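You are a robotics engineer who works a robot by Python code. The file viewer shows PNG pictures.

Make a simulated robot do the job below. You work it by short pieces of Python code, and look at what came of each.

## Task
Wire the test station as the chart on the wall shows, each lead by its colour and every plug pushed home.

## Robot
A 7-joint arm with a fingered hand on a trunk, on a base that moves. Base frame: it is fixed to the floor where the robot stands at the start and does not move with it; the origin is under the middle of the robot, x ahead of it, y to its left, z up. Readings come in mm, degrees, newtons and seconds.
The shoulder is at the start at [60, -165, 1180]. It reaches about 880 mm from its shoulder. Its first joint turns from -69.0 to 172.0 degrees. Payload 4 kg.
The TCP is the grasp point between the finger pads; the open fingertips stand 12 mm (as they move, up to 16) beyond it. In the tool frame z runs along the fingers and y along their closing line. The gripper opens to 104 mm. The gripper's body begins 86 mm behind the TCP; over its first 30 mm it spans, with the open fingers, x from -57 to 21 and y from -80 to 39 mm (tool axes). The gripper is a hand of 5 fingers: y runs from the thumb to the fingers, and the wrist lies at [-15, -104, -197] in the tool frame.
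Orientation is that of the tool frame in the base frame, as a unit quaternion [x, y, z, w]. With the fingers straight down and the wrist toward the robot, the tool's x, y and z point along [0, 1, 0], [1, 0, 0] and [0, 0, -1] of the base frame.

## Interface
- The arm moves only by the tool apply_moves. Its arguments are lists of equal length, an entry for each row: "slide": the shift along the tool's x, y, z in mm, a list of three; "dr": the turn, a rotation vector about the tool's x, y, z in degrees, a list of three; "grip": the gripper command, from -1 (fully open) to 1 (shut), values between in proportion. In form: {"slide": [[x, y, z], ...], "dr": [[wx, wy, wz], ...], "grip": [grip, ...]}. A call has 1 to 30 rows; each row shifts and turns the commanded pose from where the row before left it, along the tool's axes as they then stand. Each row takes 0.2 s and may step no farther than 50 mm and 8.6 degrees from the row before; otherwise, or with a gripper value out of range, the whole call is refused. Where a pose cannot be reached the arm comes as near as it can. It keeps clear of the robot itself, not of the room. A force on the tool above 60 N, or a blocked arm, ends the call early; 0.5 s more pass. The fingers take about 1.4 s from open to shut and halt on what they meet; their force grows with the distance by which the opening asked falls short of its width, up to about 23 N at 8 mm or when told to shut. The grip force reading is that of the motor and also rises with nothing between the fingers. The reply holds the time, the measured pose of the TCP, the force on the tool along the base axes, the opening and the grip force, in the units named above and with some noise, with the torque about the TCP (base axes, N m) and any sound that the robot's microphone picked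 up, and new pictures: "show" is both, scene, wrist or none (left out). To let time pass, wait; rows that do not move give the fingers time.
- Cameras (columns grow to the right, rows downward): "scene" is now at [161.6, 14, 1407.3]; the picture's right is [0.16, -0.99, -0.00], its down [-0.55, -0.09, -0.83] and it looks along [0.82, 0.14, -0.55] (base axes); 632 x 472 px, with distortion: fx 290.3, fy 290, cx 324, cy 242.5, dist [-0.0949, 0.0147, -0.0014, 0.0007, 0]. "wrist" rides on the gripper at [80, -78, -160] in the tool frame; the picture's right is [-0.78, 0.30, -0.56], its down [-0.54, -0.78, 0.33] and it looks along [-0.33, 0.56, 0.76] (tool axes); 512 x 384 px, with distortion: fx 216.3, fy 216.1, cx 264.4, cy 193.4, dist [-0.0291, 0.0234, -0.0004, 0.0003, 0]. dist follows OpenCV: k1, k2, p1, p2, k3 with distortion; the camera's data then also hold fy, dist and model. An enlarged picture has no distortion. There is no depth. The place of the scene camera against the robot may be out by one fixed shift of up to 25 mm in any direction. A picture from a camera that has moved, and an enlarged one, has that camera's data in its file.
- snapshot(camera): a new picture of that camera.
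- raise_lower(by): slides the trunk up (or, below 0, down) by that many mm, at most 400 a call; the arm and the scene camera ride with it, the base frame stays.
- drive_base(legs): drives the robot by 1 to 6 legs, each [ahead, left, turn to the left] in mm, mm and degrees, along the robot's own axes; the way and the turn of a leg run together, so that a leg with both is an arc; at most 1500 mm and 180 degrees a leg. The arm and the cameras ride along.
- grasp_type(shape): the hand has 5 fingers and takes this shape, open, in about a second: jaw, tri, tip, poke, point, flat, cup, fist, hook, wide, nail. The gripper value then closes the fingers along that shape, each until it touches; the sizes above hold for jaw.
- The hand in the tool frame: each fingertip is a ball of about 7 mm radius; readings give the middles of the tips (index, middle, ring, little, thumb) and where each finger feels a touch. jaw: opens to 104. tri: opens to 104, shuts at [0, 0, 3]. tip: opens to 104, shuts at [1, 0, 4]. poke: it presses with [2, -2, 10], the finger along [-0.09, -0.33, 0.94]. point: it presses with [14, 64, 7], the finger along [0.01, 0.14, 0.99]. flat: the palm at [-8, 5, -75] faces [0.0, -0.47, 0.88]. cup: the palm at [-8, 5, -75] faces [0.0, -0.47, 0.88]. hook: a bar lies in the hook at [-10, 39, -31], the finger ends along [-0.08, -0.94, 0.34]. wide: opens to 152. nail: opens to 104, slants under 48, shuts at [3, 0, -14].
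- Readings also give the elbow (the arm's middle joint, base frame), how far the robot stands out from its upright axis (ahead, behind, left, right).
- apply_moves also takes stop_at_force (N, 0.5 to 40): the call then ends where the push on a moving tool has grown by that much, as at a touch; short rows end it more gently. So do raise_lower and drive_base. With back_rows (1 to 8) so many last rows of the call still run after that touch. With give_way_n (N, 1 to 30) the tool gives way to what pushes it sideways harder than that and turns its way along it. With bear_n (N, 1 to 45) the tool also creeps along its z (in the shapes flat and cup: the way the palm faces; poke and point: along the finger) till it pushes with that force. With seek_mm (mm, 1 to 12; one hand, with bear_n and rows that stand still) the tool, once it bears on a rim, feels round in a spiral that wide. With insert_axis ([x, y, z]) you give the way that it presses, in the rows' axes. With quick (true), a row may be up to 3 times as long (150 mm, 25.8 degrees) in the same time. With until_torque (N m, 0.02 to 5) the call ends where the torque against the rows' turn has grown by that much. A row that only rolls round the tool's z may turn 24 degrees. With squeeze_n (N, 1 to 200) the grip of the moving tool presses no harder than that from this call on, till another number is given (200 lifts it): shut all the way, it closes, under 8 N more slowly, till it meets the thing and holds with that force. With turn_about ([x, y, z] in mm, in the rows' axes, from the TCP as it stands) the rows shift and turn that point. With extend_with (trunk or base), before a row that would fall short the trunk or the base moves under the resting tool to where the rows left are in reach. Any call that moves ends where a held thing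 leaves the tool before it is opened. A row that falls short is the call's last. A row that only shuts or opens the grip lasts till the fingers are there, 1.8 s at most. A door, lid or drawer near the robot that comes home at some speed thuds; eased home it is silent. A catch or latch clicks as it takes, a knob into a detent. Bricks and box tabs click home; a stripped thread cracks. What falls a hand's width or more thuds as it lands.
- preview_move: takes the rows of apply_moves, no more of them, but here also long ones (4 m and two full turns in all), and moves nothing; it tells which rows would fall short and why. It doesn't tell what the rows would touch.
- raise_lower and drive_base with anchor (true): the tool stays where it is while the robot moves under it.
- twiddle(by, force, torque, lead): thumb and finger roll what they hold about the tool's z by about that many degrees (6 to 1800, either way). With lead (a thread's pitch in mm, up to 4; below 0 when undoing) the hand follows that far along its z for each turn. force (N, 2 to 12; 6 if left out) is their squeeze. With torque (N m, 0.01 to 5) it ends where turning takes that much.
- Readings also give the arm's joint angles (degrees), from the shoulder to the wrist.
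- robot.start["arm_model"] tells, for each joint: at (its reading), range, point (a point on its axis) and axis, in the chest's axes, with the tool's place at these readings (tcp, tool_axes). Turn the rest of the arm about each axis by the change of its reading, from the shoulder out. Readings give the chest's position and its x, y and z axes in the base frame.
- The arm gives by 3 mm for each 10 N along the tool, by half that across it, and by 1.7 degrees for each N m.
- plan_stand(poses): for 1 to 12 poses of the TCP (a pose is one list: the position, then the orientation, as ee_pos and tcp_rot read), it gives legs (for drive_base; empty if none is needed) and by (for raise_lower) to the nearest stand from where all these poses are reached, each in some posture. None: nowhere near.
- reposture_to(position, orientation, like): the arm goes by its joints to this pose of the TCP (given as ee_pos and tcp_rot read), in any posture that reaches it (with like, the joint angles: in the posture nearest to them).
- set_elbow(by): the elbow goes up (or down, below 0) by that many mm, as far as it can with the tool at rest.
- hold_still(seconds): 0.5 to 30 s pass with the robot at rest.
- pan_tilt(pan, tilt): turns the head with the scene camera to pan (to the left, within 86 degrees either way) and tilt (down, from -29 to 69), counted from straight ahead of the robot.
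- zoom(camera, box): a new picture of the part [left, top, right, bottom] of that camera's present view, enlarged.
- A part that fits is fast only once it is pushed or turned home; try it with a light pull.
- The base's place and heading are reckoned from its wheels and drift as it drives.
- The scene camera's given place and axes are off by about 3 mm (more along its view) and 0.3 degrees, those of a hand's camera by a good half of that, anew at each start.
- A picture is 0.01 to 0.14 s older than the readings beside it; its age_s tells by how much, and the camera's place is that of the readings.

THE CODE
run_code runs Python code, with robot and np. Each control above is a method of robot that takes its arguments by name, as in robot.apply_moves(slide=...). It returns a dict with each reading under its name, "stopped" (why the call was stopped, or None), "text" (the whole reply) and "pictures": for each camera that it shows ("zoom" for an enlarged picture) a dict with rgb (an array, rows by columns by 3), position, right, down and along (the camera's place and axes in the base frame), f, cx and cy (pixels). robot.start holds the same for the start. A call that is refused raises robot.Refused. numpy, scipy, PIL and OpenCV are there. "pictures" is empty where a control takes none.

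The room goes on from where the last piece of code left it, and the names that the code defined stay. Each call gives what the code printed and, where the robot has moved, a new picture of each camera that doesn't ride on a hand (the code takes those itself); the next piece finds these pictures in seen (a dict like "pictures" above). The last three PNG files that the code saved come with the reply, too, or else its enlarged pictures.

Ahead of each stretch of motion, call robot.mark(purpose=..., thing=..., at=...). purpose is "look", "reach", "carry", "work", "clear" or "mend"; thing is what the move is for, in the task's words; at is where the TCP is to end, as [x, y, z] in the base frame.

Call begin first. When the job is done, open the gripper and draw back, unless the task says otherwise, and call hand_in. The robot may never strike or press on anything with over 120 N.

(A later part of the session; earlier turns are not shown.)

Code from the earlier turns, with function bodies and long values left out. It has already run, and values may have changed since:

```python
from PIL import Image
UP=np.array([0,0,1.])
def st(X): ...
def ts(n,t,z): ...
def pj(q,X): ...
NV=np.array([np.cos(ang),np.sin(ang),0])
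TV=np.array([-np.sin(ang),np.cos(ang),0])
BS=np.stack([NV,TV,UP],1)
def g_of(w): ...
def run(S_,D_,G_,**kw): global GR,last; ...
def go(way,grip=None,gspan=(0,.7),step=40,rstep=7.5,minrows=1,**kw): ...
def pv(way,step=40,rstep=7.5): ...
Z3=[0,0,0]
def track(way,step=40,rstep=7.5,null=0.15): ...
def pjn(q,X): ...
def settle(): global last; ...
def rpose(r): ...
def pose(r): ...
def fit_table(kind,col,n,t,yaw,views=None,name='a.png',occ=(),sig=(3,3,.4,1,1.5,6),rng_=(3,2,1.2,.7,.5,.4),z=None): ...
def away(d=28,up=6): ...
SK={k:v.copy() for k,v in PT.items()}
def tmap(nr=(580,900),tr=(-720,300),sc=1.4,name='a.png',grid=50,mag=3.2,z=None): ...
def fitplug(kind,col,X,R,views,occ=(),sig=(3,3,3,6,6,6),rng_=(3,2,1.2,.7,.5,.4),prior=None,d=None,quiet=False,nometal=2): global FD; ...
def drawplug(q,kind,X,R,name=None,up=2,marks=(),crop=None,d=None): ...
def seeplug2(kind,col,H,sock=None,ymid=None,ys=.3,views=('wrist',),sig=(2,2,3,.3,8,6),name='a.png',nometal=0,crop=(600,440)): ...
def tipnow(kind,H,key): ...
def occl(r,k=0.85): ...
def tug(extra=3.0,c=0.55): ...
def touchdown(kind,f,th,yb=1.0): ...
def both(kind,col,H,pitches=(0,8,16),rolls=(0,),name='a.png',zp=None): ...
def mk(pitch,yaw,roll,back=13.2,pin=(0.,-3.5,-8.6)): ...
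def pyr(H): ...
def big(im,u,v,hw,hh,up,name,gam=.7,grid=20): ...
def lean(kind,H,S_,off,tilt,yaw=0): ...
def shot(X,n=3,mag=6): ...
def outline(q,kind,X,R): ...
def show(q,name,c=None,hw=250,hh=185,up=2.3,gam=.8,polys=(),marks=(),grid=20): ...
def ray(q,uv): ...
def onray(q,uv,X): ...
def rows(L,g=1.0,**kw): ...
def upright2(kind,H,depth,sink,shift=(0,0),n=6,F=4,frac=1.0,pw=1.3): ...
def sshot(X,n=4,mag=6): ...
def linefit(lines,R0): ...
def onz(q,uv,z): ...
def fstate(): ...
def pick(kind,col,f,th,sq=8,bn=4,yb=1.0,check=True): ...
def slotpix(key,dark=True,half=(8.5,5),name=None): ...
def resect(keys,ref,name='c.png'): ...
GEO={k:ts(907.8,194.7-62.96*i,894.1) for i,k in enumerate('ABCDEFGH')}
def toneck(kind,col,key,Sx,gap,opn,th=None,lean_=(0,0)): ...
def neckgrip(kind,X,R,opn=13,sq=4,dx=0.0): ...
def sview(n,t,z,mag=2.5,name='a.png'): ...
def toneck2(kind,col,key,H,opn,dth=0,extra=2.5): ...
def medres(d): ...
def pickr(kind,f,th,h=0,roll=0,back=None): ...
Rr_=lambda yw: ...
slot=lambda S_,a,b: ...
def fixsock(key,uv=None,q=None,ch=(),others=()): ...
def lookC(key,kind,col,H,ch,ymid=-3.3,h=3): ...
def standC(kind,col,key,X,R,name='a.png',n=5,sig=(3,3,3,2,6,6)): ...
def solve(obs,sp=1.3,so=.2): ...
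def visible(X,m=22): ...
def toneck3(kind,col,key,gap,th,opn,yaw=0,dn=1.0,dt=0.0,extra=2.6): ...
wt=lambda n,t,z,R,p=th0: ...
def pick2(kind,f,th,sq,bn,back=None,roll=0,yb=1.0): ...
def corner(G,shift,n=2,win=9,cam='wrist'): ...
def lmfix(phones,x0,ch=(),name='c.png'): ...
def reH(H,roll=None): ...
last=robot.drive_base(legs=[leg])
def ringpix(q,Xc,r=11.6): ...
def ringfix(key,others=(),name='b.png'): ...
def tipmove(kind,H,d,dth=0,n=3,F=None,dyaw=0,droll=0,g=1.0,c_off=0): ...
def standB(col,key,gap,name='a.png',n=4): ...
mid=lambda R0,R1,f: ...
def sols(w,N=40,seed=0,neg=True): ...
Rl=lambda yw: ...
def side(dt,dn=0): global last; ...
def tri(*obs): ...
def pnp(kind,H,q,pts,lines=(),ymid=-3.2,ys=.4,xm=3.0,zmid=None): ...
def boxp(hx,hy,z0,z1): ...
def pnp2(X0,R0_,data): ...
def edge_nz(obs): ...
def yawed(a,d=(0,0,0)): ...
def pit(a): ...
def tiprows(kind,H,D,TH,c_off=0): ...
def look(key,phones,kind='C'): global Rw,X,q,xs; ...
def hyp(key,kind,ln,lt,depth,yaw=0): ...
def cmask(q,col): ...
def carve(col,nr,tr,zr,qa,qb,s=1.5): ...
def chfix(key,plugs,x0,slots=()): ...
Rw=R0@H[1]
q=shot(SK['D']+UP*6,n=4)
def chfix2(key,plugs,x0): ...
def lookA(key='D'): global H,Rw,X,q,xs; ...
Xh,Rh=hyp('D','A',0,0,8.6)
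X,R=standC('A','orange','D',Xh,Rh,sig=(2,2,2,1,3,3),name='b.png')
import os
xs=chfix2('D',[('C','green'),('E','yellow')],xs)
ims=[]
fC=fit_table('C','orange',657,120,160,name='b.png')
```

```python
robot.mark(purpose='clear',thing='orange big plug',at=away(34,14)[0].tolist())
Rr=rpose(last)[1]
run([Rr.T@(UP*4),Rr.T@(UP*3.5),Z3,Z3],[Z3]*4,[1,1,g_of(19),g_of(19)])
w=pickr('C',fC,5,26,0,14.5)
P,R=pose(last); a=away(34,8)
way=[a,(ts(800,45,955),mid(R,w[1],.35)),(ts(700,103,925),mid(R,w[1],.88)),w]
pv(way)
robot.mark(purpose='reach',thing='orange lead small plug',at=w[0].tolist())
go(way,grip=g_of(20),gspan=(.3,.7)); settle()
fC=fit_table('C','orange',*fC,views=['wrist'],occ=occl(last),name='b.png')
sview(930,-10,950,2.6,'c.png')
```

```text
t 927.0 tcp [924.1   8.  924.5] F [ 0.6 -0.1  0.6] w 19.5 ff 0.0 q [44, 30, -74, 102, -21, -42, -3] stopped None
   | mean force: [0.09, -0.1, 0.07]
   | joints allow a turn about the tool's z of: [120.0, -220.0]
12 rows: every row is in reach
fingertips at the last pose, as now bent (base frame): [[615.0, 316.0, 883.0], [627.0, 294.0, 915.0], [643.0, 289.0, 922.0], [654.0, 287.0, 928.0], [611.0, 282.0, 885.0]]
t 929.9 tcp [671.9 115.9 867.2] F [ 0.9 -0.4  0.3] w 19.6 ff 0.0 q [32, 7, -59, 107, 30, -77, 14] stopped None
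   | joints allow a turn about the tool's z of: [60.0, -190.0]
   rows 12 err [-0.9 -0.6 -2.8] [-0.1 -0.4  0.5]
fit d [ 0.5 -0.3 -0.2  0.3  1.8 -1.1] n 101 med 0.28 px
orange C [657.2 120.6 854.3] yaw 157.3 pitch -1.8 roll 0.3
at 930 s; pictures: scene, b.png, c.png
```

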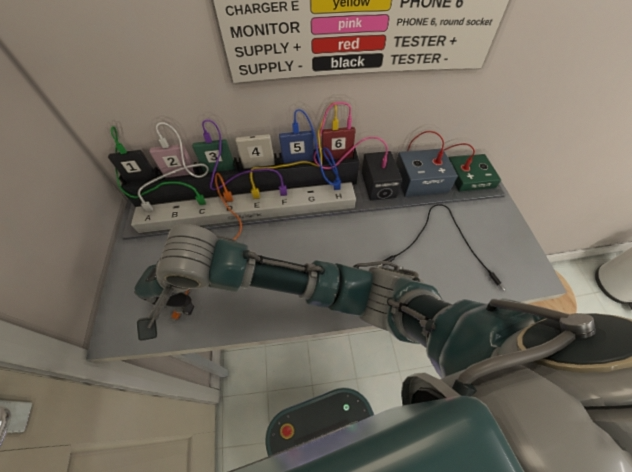

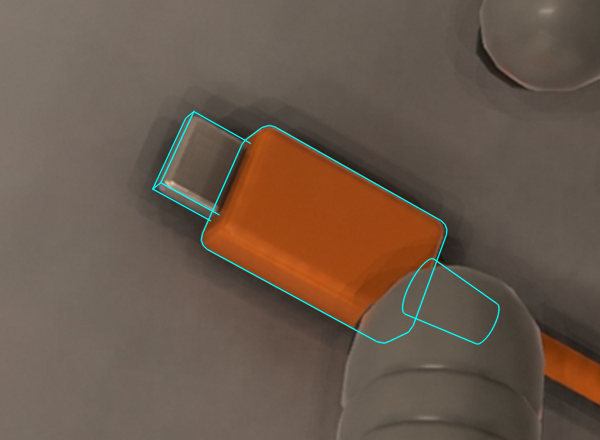

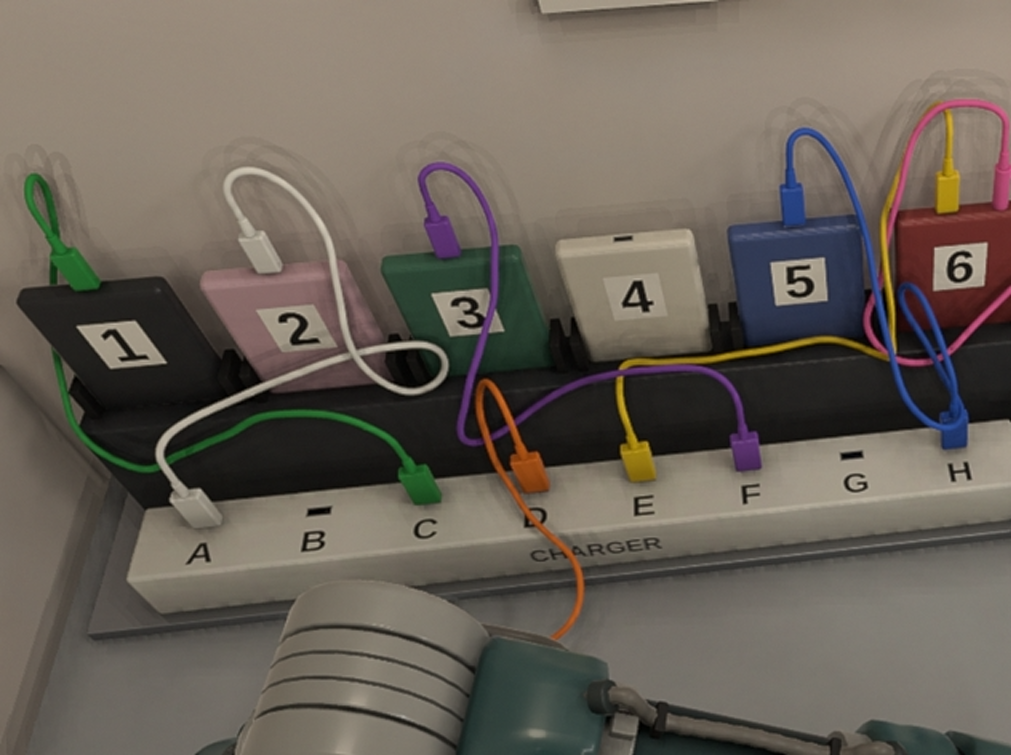

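```python
robot.mark(purpose='reach',thing='orange lead small plug',at=pickr('C',fC,5,0,0,14.5)[0].tolist())
ok=pick2('C',fC,5,6.5,2.3,back=14.5)
if ok:
    robot.mark(purpose='carry',thing='orange lead small plug to Phone 4',at=(GEO['P4']+UP*25).tolist())
    rows([(0,0,5),(1,0,8),(3,-1,8),(4,-2,9)]); settle(); fstate()
    H=seeplug2('C','orange',mk(4,0,0),ymid=-3.3,ys=.2); print(H[0],pyr(H))
```

```text
t 931.1 tcp [673.6 116.6 850.3] F [ 0.9 -0.2  0.2] w 19.6 ff 0.2 q [30, 8, -60, 105, 28, -75, 14] stopped None
   | joints allow a turn about the tool's z of: [60.0, -190.0]
   rows 2 err [ 0.7 -1.   1.3] [-0.1 -0.   0.1]
t 933.0 tcp [672.7 117.  842.6] F [-0.6 -0.   0.3] w 20.2 ff 0.1 q [30, 8, -60, 104, 28, -74, 14] stopped stopped in row 6: the force on the tool changed by as much as was asked; the commanded pose now lies on the row's line, as far along as the tool got
   | touch: [[3.5, 16.3, -7.6], -, -, -, -]
   | joints allow a turn about the tool's z of: [60.0, -190.0]
   | stopped in row 6: the force on the tool changed by as much as was asked; the commanded pose now lies on the row's line, as far along as the tool got
touch after descent [[3.5, 16.3, -7.6], None, None, None, None] pin [670.8 115.4 857.3]
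t 935.2 tcp [673.9 116.9 843.5] F [-0.7  0.6  3.2] w 7.7 ff 6.4 q [29, 8, -60, 105, 27, -73, 14] stopped None
   | mean force: [-0.09, -0.38, 3.19]
   | touch: [[2.3, 6.4, -10.2], -, -, -, [2.2, -8.6, -13.3]]
   | joints allow a turn about the tool's z of: [60.0, -190.0]
['mean force: [-0.09, -0.38, 3.19]'] touch [[2.3, 6.4, -10.2], [2.2, -8.6, -13.3]] tips [3.3, 9.8, -14.2] [2.7, -12.9, -15.0] w 7.7 ff 6.4
t 936.4 tcp [681.6 113.5 870.5] F [ 0.3  1.6 -0.5] w 7.5 ff 6.4 q [32, 8, -58, 107, 30, -77, 14] stopped None
   | touch: [[2.3, 4.5, -12.5], -, -, -, [2.6, -6.9, -14.2]]
   | joints allow a turn about the tool's z of: [60.0, -190.0]
['mean force: [0.06, -0.23, 0.18]'] touch [[2.2, 5.3, -11.6], [2.4, -7.1, -13.5]] tips [2.9, 9.5, -13.2] [3.1, -12.9, -15.5] w 7.5 ff 6.9
fit d [ 3.1  0.1 -1.6  0.1 -0.9 -0.6] n 97 med 0.67 px
in tool [16.4 -3.4 -9.1] at pinch [  2.3  -3.3 -10.3] axis [57.1 -0.6  4.9] tip in tool [22.7 -3.5 -8.5] | tip [659.9 118.9 880.8] axis n,t deg [-53.1  21.5] 
[16.4 -3.4 -9.1] [ 4.9 -0.6  0.1]
at 937 s; pictures: scene, a.png
```

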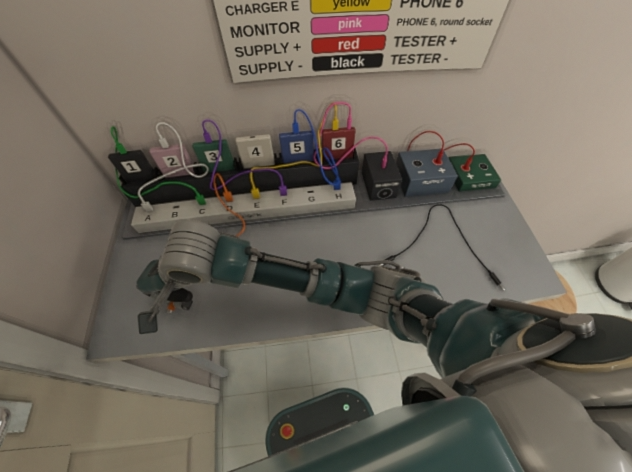

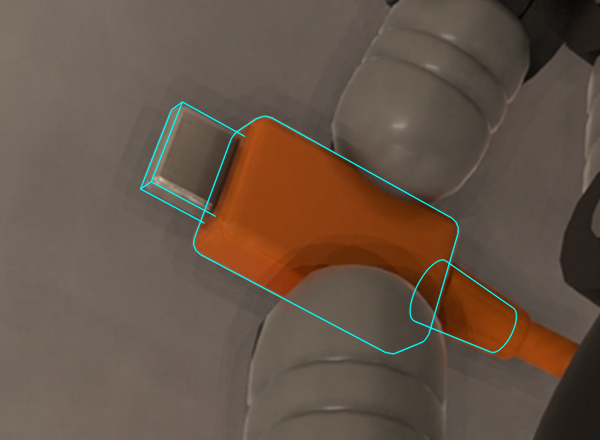

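```python
SK['P4']=GEO['P4']+ts(-.3,-1,0); print(st(SK['P4']))
P,R=pose(last)
w1=lean('C',H,SK['P4'],(-62,-22,30),23); w2=lean('C',H,SK['P4'],(-22,-6,22),23)
way=[(ts(725,80,950),mid(R,w1[1],.35)),(ts(800,0,1030),mid(R,w1[1],.75)),(ts(875,-78,1066),w1[1]),w1,w2]
pv(way); track(way)
```

```text
[ 973.8  -73.9 1015. ]
13 rows: every row is in reach
fingertips at the last pose, as now bent (base frame): [[937.0, 202.0, 1058.0], [908.0, 181.0, 1089.0], [910.0, 178.0, 1108.0], [911.0, 178.0, 1120.0], [941.0, 179.0, 1059.0]]
0 [681. 114. 870.] [ 33.   9. -60. 106.  31. -76.  16.] e0 0 wr [ 671.    4. 1065.] el [ 615. -292.  955.]
3 [716.  88. 936.] [ 46.  14. -67. 116.  27. -81.  15.] e0 0 wr [ 651.  -13. 1125.] el [ 671. -309. 1004.]
6 [ 773.   29. 1008.] [ 57.  26. -71. 127.  23. -79.   7.] e0 0 wr [ 651.  -69. 1168.] el [ 707. -368. 1067.]
9 [ 847.  -60. 1061.] [ 61.  46. -70. 132.  21. -63.  -7.] e0 0 wr [ 687. -163. 1178.] el [ 682. -478. 1117.]
12 [ 953.  -88. 1057.] [ 63.  49. -69. 115.  26. -43. -19.] e0 0 wr [ 785. -193. 1161.] el [ 677. -493. 1131.]
13 [ 970.  -77. 1053.] [ 63.  47. -70. 111.  26. -42. -21.] e0 0 wr [ 802. -182. 1157.] el [ 686. -479. 1127.]
at 937 s; pictures: scene
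```

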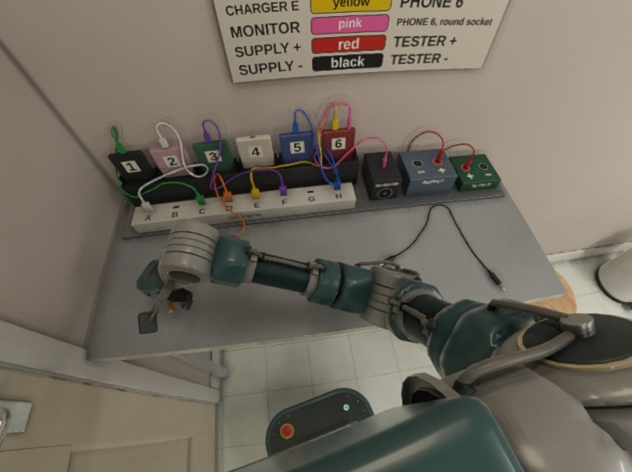

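```python
go(way,step=22,rstep=6); settle(); fstate()
xs,obs,nm=lmfix(('P3','P4','P5'),xs); xs,obs,nm=lmfix(('P3','P4','P5'),xs); SK['P4']=GEO['P4']+xs
H=seeplug2('C','orange',H,SK['P4'],ymid=-3.3,ys=.2); print(H[0],pyr(H))
show(shot(SK['P4']+UP*10,n=1,mag=2.0),'b.png',grid=0)
```

```text
t 942.0 tcp [ 967.6  -78.3 1054.3] F [-0.  -0.1  0.2] w 7.8 ff 6.1 q [54, 43, -58, 112, 28, -47, -30] stopped None
   | touch: [[1.7, 3.7, -10.3], -, -, -, [1.6, -8.4, -13.2]]
   | joints allow a turn about the tool's z of: [80.0, -220.0]
   rows 21 err [-2.4 -1.7  1.1] [-0.1 -0.1 -0.3]
['mean force: [-0.25, 0.18, -0.05]'] touch [[0.7, 3.6, -9.5], [2.0, -7.5, -13.0]] tips [2.9, 9.7, -14.1] [2.7, -14.4, -15.5] w 7.8 ff 6.9
shift [-2.4 -0.8  0.3] {"('P3', 0)": 0.25, "('P3', 1)": 0.64, "('P3', 2)": 0.16, "('P3', 3)": 0.25, "('P4', 0)": 0.05, "('P4', 1)": 0.11, "('P4', 2)": 0.07, "('P4', 3)": 0.06, "('P5', 0)": 0.29, "('P5', 1)": 0.35, "('P5', 2)": 0.38, "('P5', 3)": 0.34}
shift [-2.4 -0.8  0.2] {"('P3', 0)": 0.31, "('P3', 1)": 0.68, "('P3', 2)": 0.18, "('P3', 3)": 0.29, "('P4', 0)": 0.11, "('P4', 1)": 0.11, "('P4', 2)": 0.11, "('P4', 3)": 0.1, "('P5', 0)": 0.24, "('P5', 1)": 0.3, "('P5', 2)": 0.33, "('P5', 3)": 0.27}
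fit d [-0.3  0.3  0.   0.   4.   1. ] n 96 med 0.53 px
in tool [16.1 -3.2 -9.1] at pinch [ 1.3 -3.3 -9.3] axis [57.3  0.4  0.8] tip in tool [22.5 -3.1 -9. ] | tip [ 948.9  -81.2 1038.5] axis n,t deg [-26.    1.1] ('tip-socket', array([-22.8,  -7.5,  23.3]))
[16.1 -3.2 -9.1] [0.8 0.4 0.2]
at 943 s; pictures: scene, c.png, a.png, b.png
```

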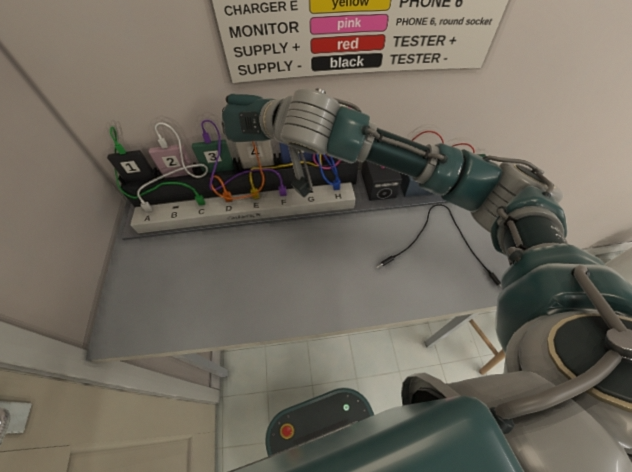

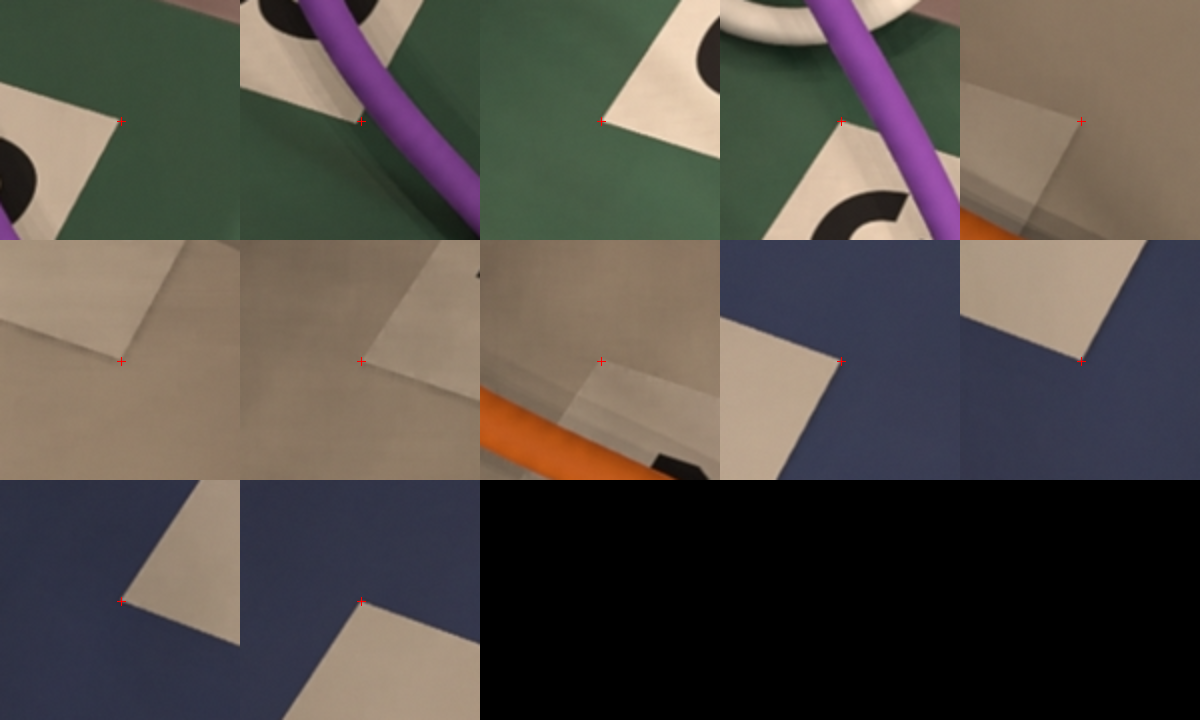

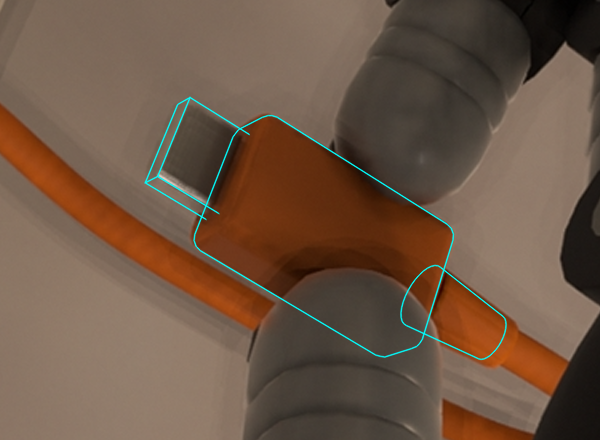

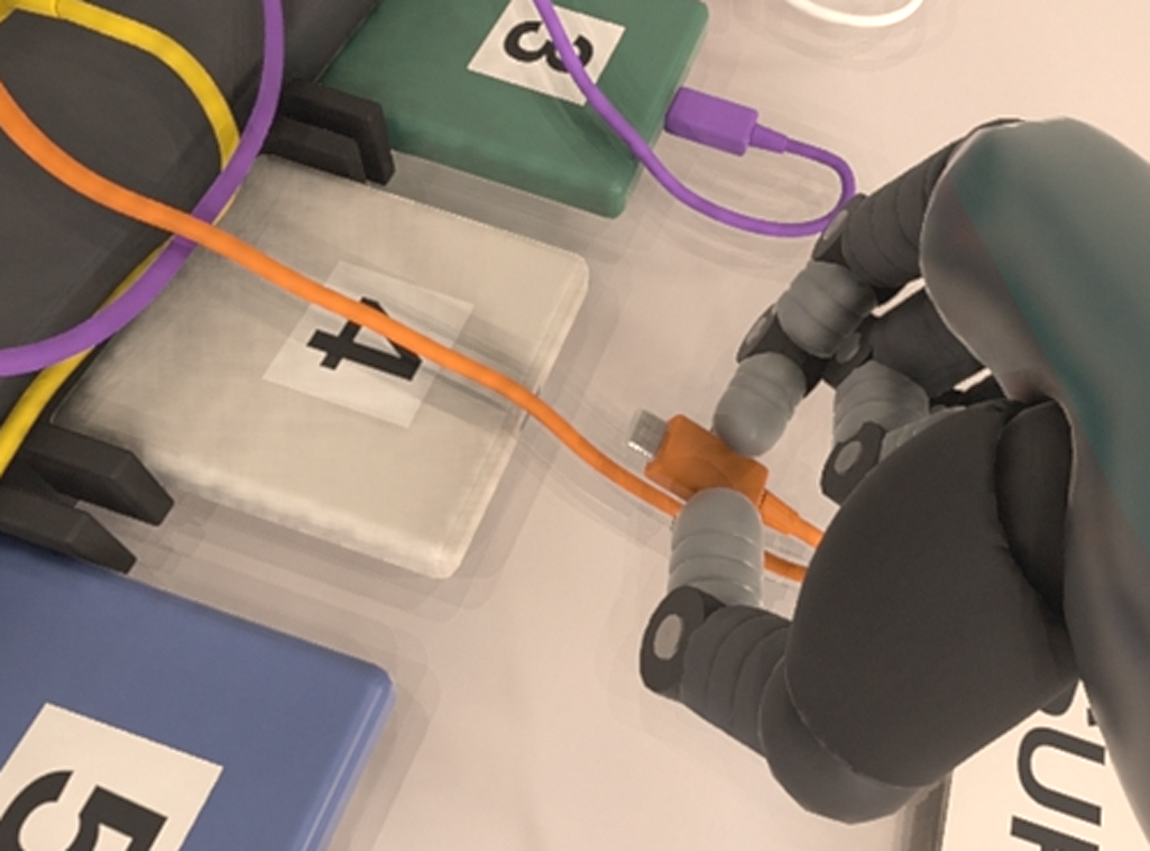

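```python
way=[lean('C',H,SK['P4'],o,25) for o in [(-29,8,22),(-24,20,20),(-8,22,16),(1,19,13),(1,8,10),(-.5,0,7)]]
pv(way)
robot.mark(purpose='carry',thing='orange lead small plug to Phone 4',at=way[-1][0].tolist())
go(way,step=8,rstep=4); settle(); fstate()
xs,obs,nm=lmfix(('P3','P4','P5'),xs); xs,obs,nm=lmfix(('P3','P4','P5'),xs); SK['P4']=GEO['P4']+xs
H=seeplug2('C','orange',H,SK['P4'],ymid=-3.3,ys=.2); print(H[0],pyr(H))
show(shot(SK['P4']+UP*10,n=2,mag=3.0),'b.png',grid=0)
```

```text
2 rows: every row is in reach
fingertips at the last pose, as now bent (base frame): [[955.0, 215.0, 1042.0], [925.0, 194.0, 1072.0], [927.0, 191.0, 1091.0], [927.0, 191.0, 1103.0], [961.0, 192.0, 1043.0]]
t 944.8 tcp [ 990.9  -70.9 1036.8] F [0.2 0.  0. ] w 7.8 ff 6.3 q [54, 41, -59, 106, 26, -42, -32] stopped None
   | touch: [[0.9, 3.9, -9.9], -, -, -, [1.6, -7.7, -13.0]]
   | joints allow a turn about the tool's z of: [70.0, -220.0]
   rows 10 err [ 1.9 -0.5 -1.8] [-0.1  0.2  0. ]
['mean force: [0.02, -0.15, -0.19]'] touch [[0.7, 4.0, -9.6], [2.1, -7.3, -13.4]] tips [2.9, 9.7, -14.1] [2.7, -14.4, -15.5] w 7.8 ff 6.3
shift [-0.2 -1.4 -0.2] {"('P3', 0)": 0.51, "('P3', 1)": 0.37, "('P3', 2)": 0.28, "('P3', 3)": 0.43, "('P4', 0)": 4.08, "('P4', 1)": 0.07, "('P4', 2)": 0.1, "('P4', 3)": 0.11, "('P5', 0)": 0.25, "('P5', 2)": 0.4, "('P5', 3)": 0.35}
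shift [ 0.  -1.4 -0.2] {"('P3', 0)": 0.36, "('P3', 1)": 0.26, "('P3', 2)": 0.17, "('P3', 3)": 0.26, "('P4', 0)": 0.02, "('P4', 1)": 0.05, "('P4', 2)": 0.2, "('P4', 3)": 0.11, "('P5', 0)": 0.33, "('P5', 2)": 0.52, "('P5', 3)": 0.45}
fit d [ 0.1 -0.   0.1  0.  -0.  -0. ] n 97 med 0.57 px
in tool [16.1 -3.2 -9. ] at pinch [ 1.4 -3.3 -9.2] axis [57.3  0.4  0.8] tip in tool [22.5 -3.1 -8.9] | tip [ 973.   -74.1 1020.5] axis n,t deg [-24.4  -0.1] ('tip-socket', array([-1.1,  0.2,  5.8]))
[16.1 -3.2 -9. ] [0.8 0.4 0.2]
at 945 s; pictures: scene, c.png, a.png, b.png
```

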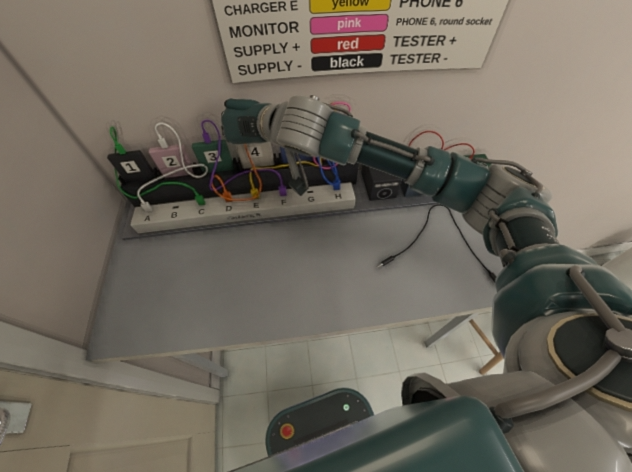

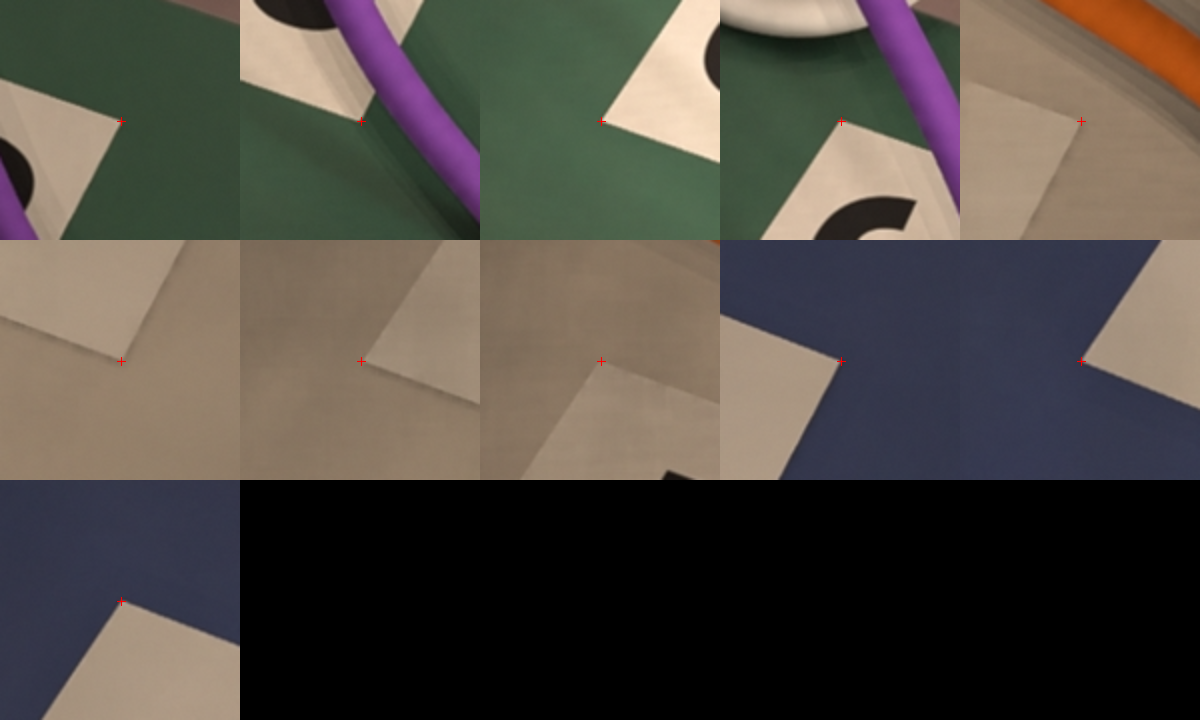

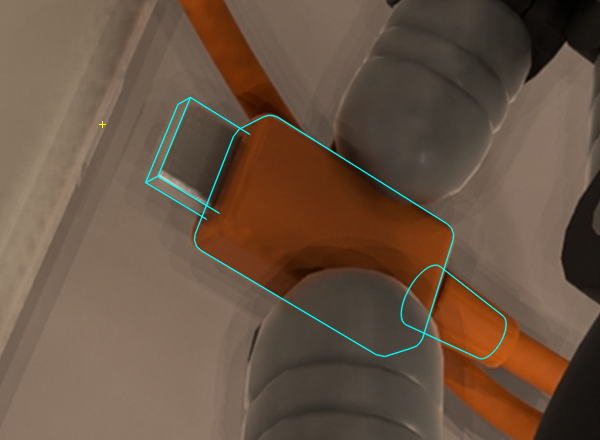

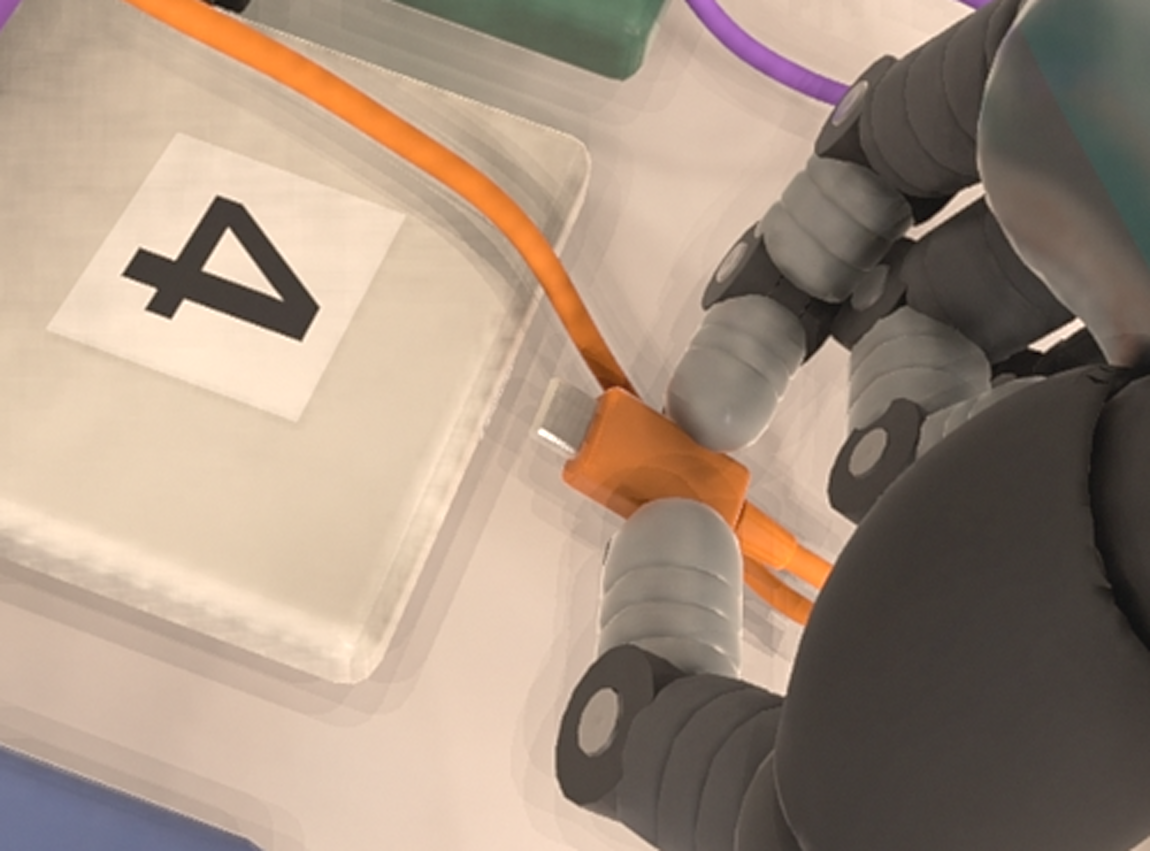

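```python
robot.mark(purpose='work',thing='orange lead small plug into Phone 4',at=(pose(last)[0]-UP*6.5).tolist())
tipmove('C',H,[(.4,-.2,-2.2),(.6,-.2,-3.9),(.6,-.2,-5.0),(.6,-.2,-5.7),(.6,-.2,-6.2),(.6,-.2,-6.6)],F=2); settle(); fstate()
def lookC(key,phones,col,refit=True):
    global xs,q,X,Rw,H
    xs,obs,nm=lmfix(phones,xs); xs,obs,nm=lmfix(phones,xs); SK[key]=GEO[key]+xs
    if refit: H=seeplug2('C',col,H,SK[key],ymid=-3.3,ys=.2,nometal=99,name='c.png'); print(H[0],pyr(H))
    tipnow('C',H,key)
    P0,R0=pose(last); X=P0+R0@H[0]; Rw=R0@H[1]
    q=shot(SK[key]+UP*6,n=5)
    drawplug(q,'C',X,Rw,'b.png',up=3.4,crop=(1140,880),marks=[SK[key]])
    show(q,'a.png',c=pj(q,SK[key]+UP*2),hw=90,hh=70,up=6,grid=20)
lookC('P4',('P3','P4','P5'),'orange')
```

```text
t 946.7 tcp [ 989.5  -70.4 1032.3] F [-0.  -0.5  0.6] w 7.8 ff 6.8 q [53, 41, -59, 106, 26, -42, -32] stopped None
   | touch: [[0.8, 3.5, -9.9], -, -, -, [2.1, -8.0, -13.5]]
   | joints allow a turn about the tool's z of: [70.0, -220.0]
['mean force: [0.13, 0.07, 1.43]'] touch [[1.0, 3.8, -10.0], [1.1, -8.1, -13.4]] tips [2.9, 9.7, -14.1] [2.7, -14.4, -15.5] w 7.8 ff 5.9
shift [-2.1 -1.2  0.4] {"('P3', 0)": 0.23, "('P3', 1)": 0.23, "('P3', 2)": 0.07, "('P3', 3)": 0.18, "('P4', 0)": 0.05, "('P4', 1)": 0.01, "('P4', 2)": 0.08, "('P4', 3)": 0.07, "('P5', 0)": 0.13, "('P5', 2)": 0.25, "('P5', 3)": 0.23}
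shift [-2.1 -1.2  0.5] {"('P3', 0)": 0.18, "('P3', 1)": 0.15, "('P3', 2)": 0.07, "('P3', 3)": 0.12, "('P4', 0)": 3.29, "('P4', 1)": 0.02, "('P4', 2)": 0.06, "('P4', 3)": 0.18, "('P5', 0)": 0.2, "('P5', 2)": 0.29, "('P5', 3)": 0.29}
fit d [-0.4  0.   1.   0.  -2.9  0.1] n 66 med 0.44 px
in tool [15.7 -3.2 -8. ] at pinch [ 1.1 -3.3 -9. ] axis [57.2  0.6  3.8] tip in tool [22.1 -3.1 -7.6] | tip [ 973.1  -73.8 1015.8] axis n,t deg [-21.7  -0.1] ('tip-socket', array([1. , 0.4, 0.4]))
[15.7 -3.2 -8. ] [3.8 0.6 0.2]
tip-socket [1.  0.4 0.4] axis [-21.7  -0.1]
at 947 s; pictures: scene, c.png, b.png, a.png
```

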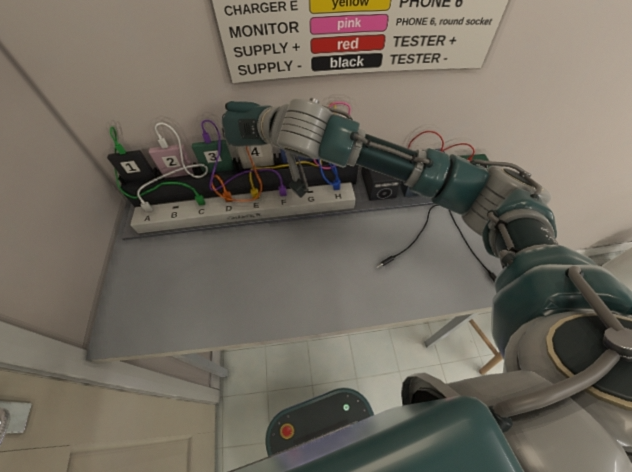

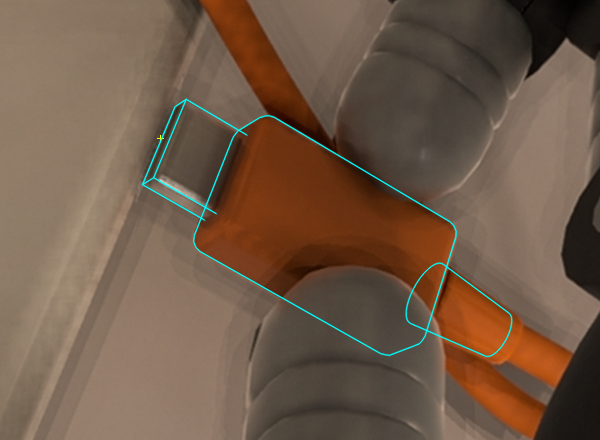

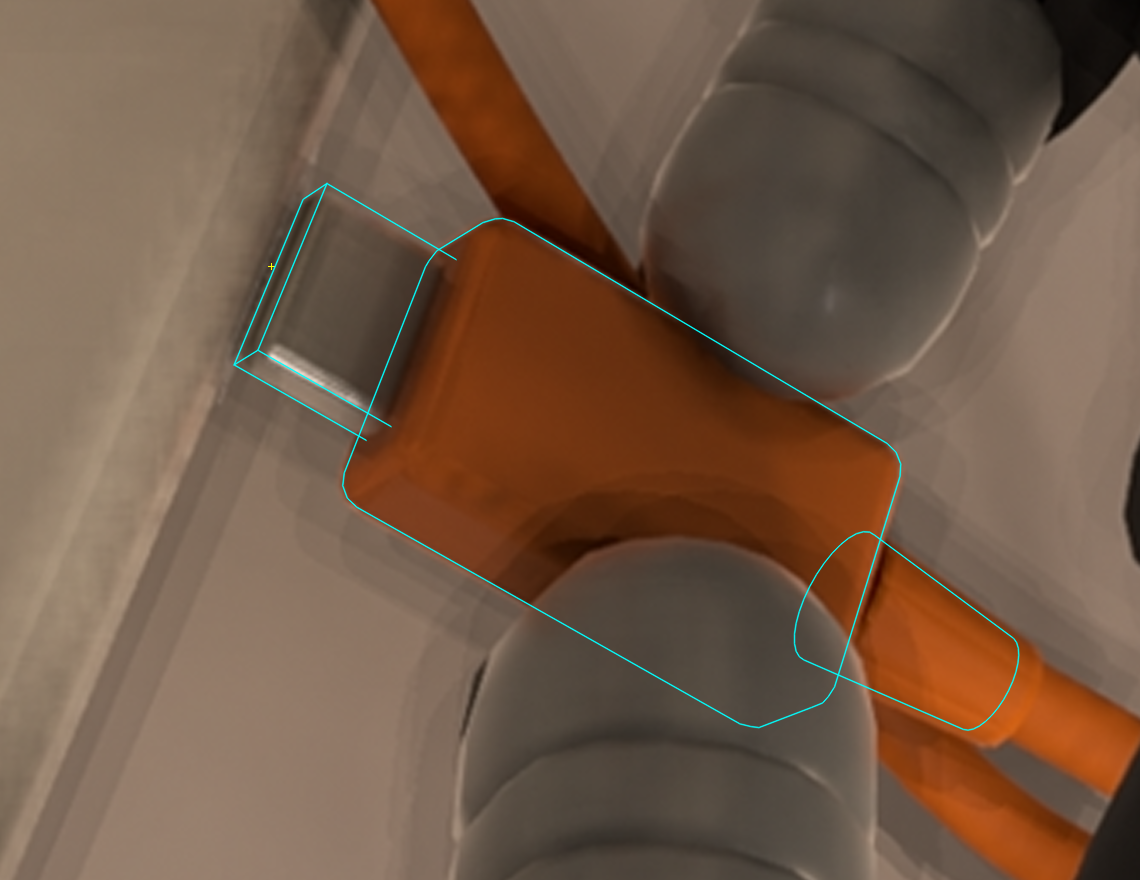

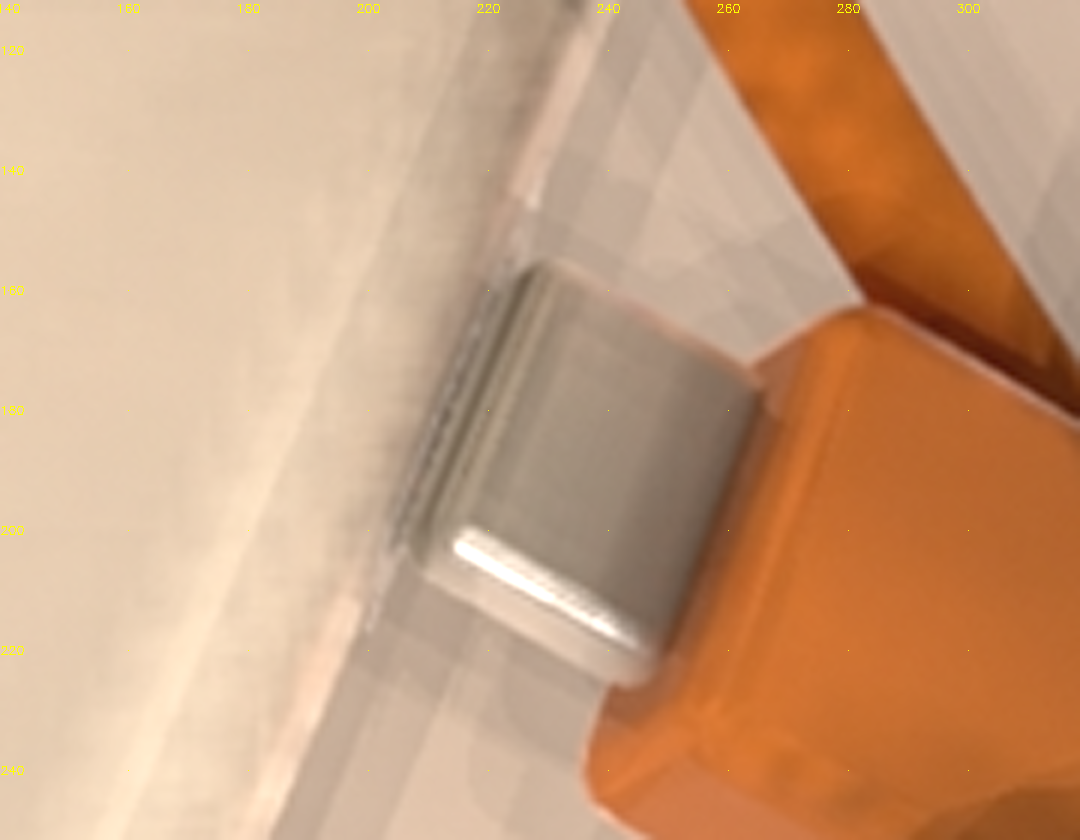

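```python
q=shot(SK['P4']+UP*1,n=14)
S_=SK['P4']; an=np.linspace(0,2*np.pi,40)
slot=np.array([S_+TV*(np.sign(np.cos(a))*3.0+1.35*np.cos(a))+NV*1.35*np.sin(a) for a in an])
show(q,'a.png',c=pj(q,S_+UP*1.5),hw=50,hh=50,up=9,grid=10,gam=1.0)
show(q,'b.png',c=pj(q,S_+UP*1.5),hw=50,hh=50,up=9,grid=0,polys=[pjn(q,slot)],marks=[S_+NV*k for k in (-4,0,4)])
c,d=ray(q,pj(q,S_)); print(st(d))
qs=sshot(S_,n=5); show(qs,'c.png',hw=150,hh=120,up=3.5,marks=[S_],grid=0)
```

```text
[ 0.9  0.4 -0.1]
at 947 s; pictures: a.png, b.png, c.png
```

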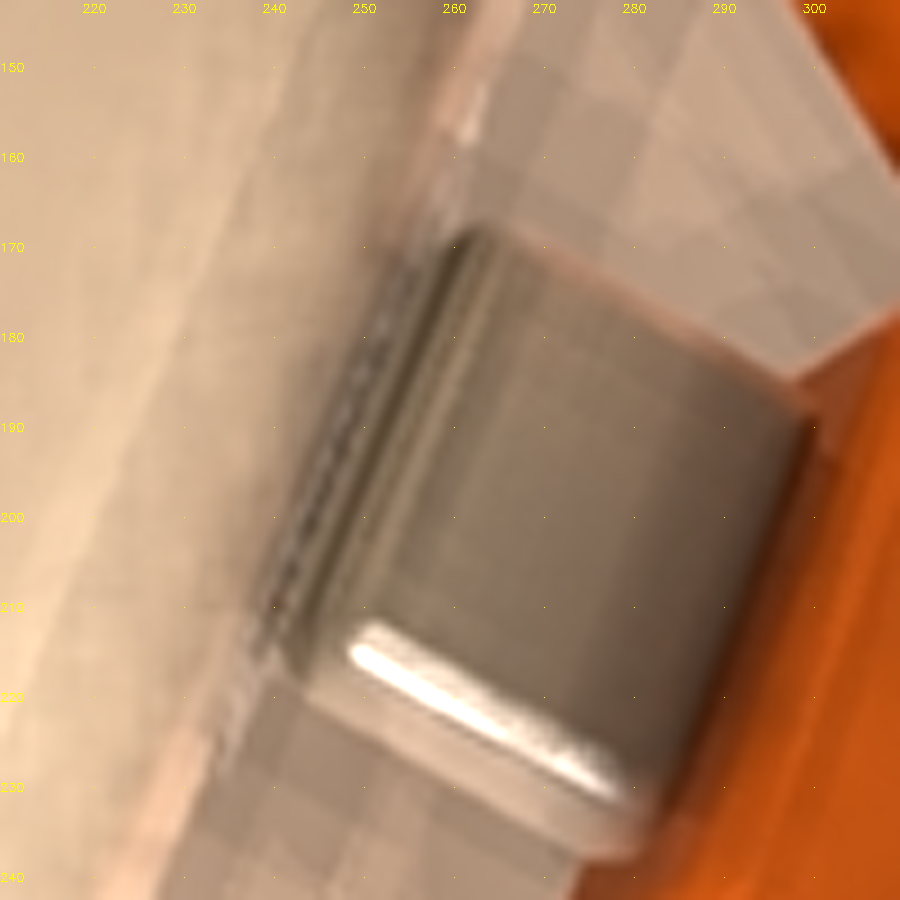

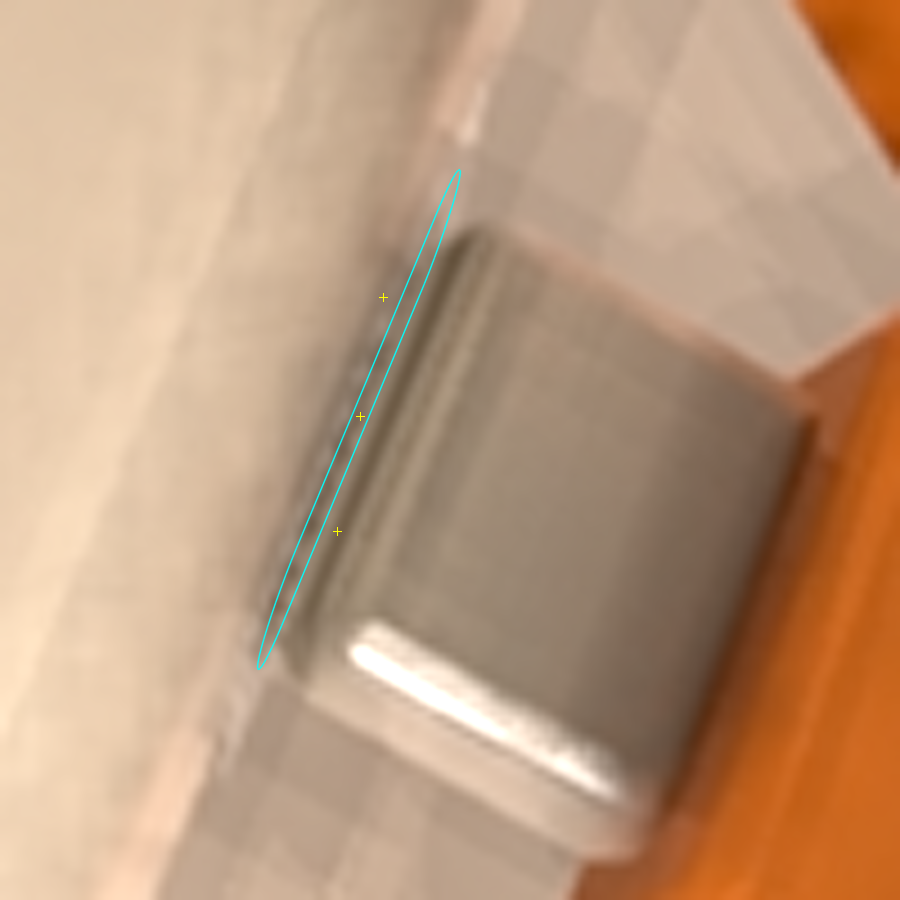

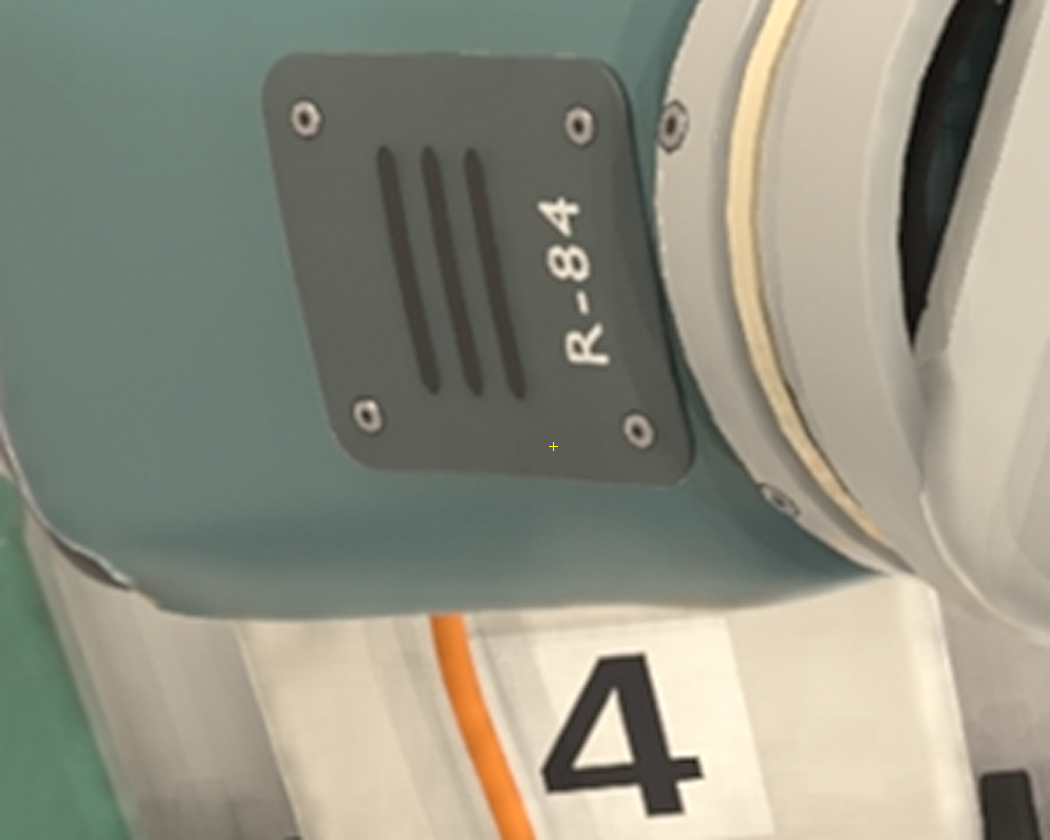

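```python
tipmove('C',H,[(-.1,-.05,-.2),(-.2,-.1,-.4),(-.3,-.15,-.6),(-.4,-.2,-.8),(-.4,-.2,-1.0),(-.4,-.2,-1.2)],dth=-20,F=2.6); settle(); fstate()
lookC('P4',('P3','P4','P5'),'orange')
```

```text
t 949.2 tcp [ 984.2  -70.3 1034.4] F [0.2 0.  2.4] w 6.2 ff 6.0 q [40, 39, -53, 108, -5, -33, -28] stopped stopped in row 6: the force on the tool changed by as much as was asked; the commanded pose now lies on the row's line, as far along as the tool got
   | touch: [[1.2, 5.2, -10.2], -, -, -, [0.8, -8.4, -9.7]]
   | joints allow a turn about the tool's z of: [60.0, -210.0]
   | stopped in row 6: the force on the tool changed by as much as was asked; the commanded pose now lies on the row's line, as far along as the tool got
['mean force: [-0.34, -0.06, 2.12]'] touch [[1.2, 4.7, -10.5], [-0.1, -8.3, -10.0]] tips [3.3, 11.5, -13.1] [1.8, -14.0, -14.6] w 6.2 ff 6.7
shift [-1.6 -0.4  0.2] {"('P3', 0)": 0.25, "('P3', 1)": 0.17, "('P3', 2)": 0.09, "('P3', 3)": 0.16, "('P4', 0)": 2.46, "('P4', 1)": 0.18, "('P4', 2)": 0.18, "('P4', 3)": 0.07, "('P5', 0)": 0.56, "('P5', 3)": 0.63}
shift [-1.6 -0.4  0.2] {"('P3', 0)": 0.29, "('P3', 1)": 0.12, "('P3', 2)": 0.12, "('P3', 3)": 0.19, "('P4', 0)": 2.38, "('P4', 1)": 0.11, "('P4', 2)": 0.11, "('P4', 3)": 0.24, "('P5', 0)": 0.55, "('P5', 2)": 0.67, "('P5', 3)": 0.6}
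fit d [-0.7 -0.1  0.4  0.   2.7 -0.5] n 60 med 0.34 px
in tool [15.  -3.3 -7.7] at pinch [ 0.6 -3.3 -7.9] axis [57.3  0.1  1.1] tip in tool [21.4 -3.3 -7.5] | tip [ 973.2  -73.7 1014.5] axis n,t deg [-5.9 -0.4] ('tip-socket', array([ 0.7, -0.3, -0.7]))
[15.  -3.3 -7.7] [1.1 0.1 0.2]
tip-socket [ 0.7 -0.3 -0.7] axis [-5.9 -0.4]
at 950 s; pictures: scene, c.png, b.png, a.png
```

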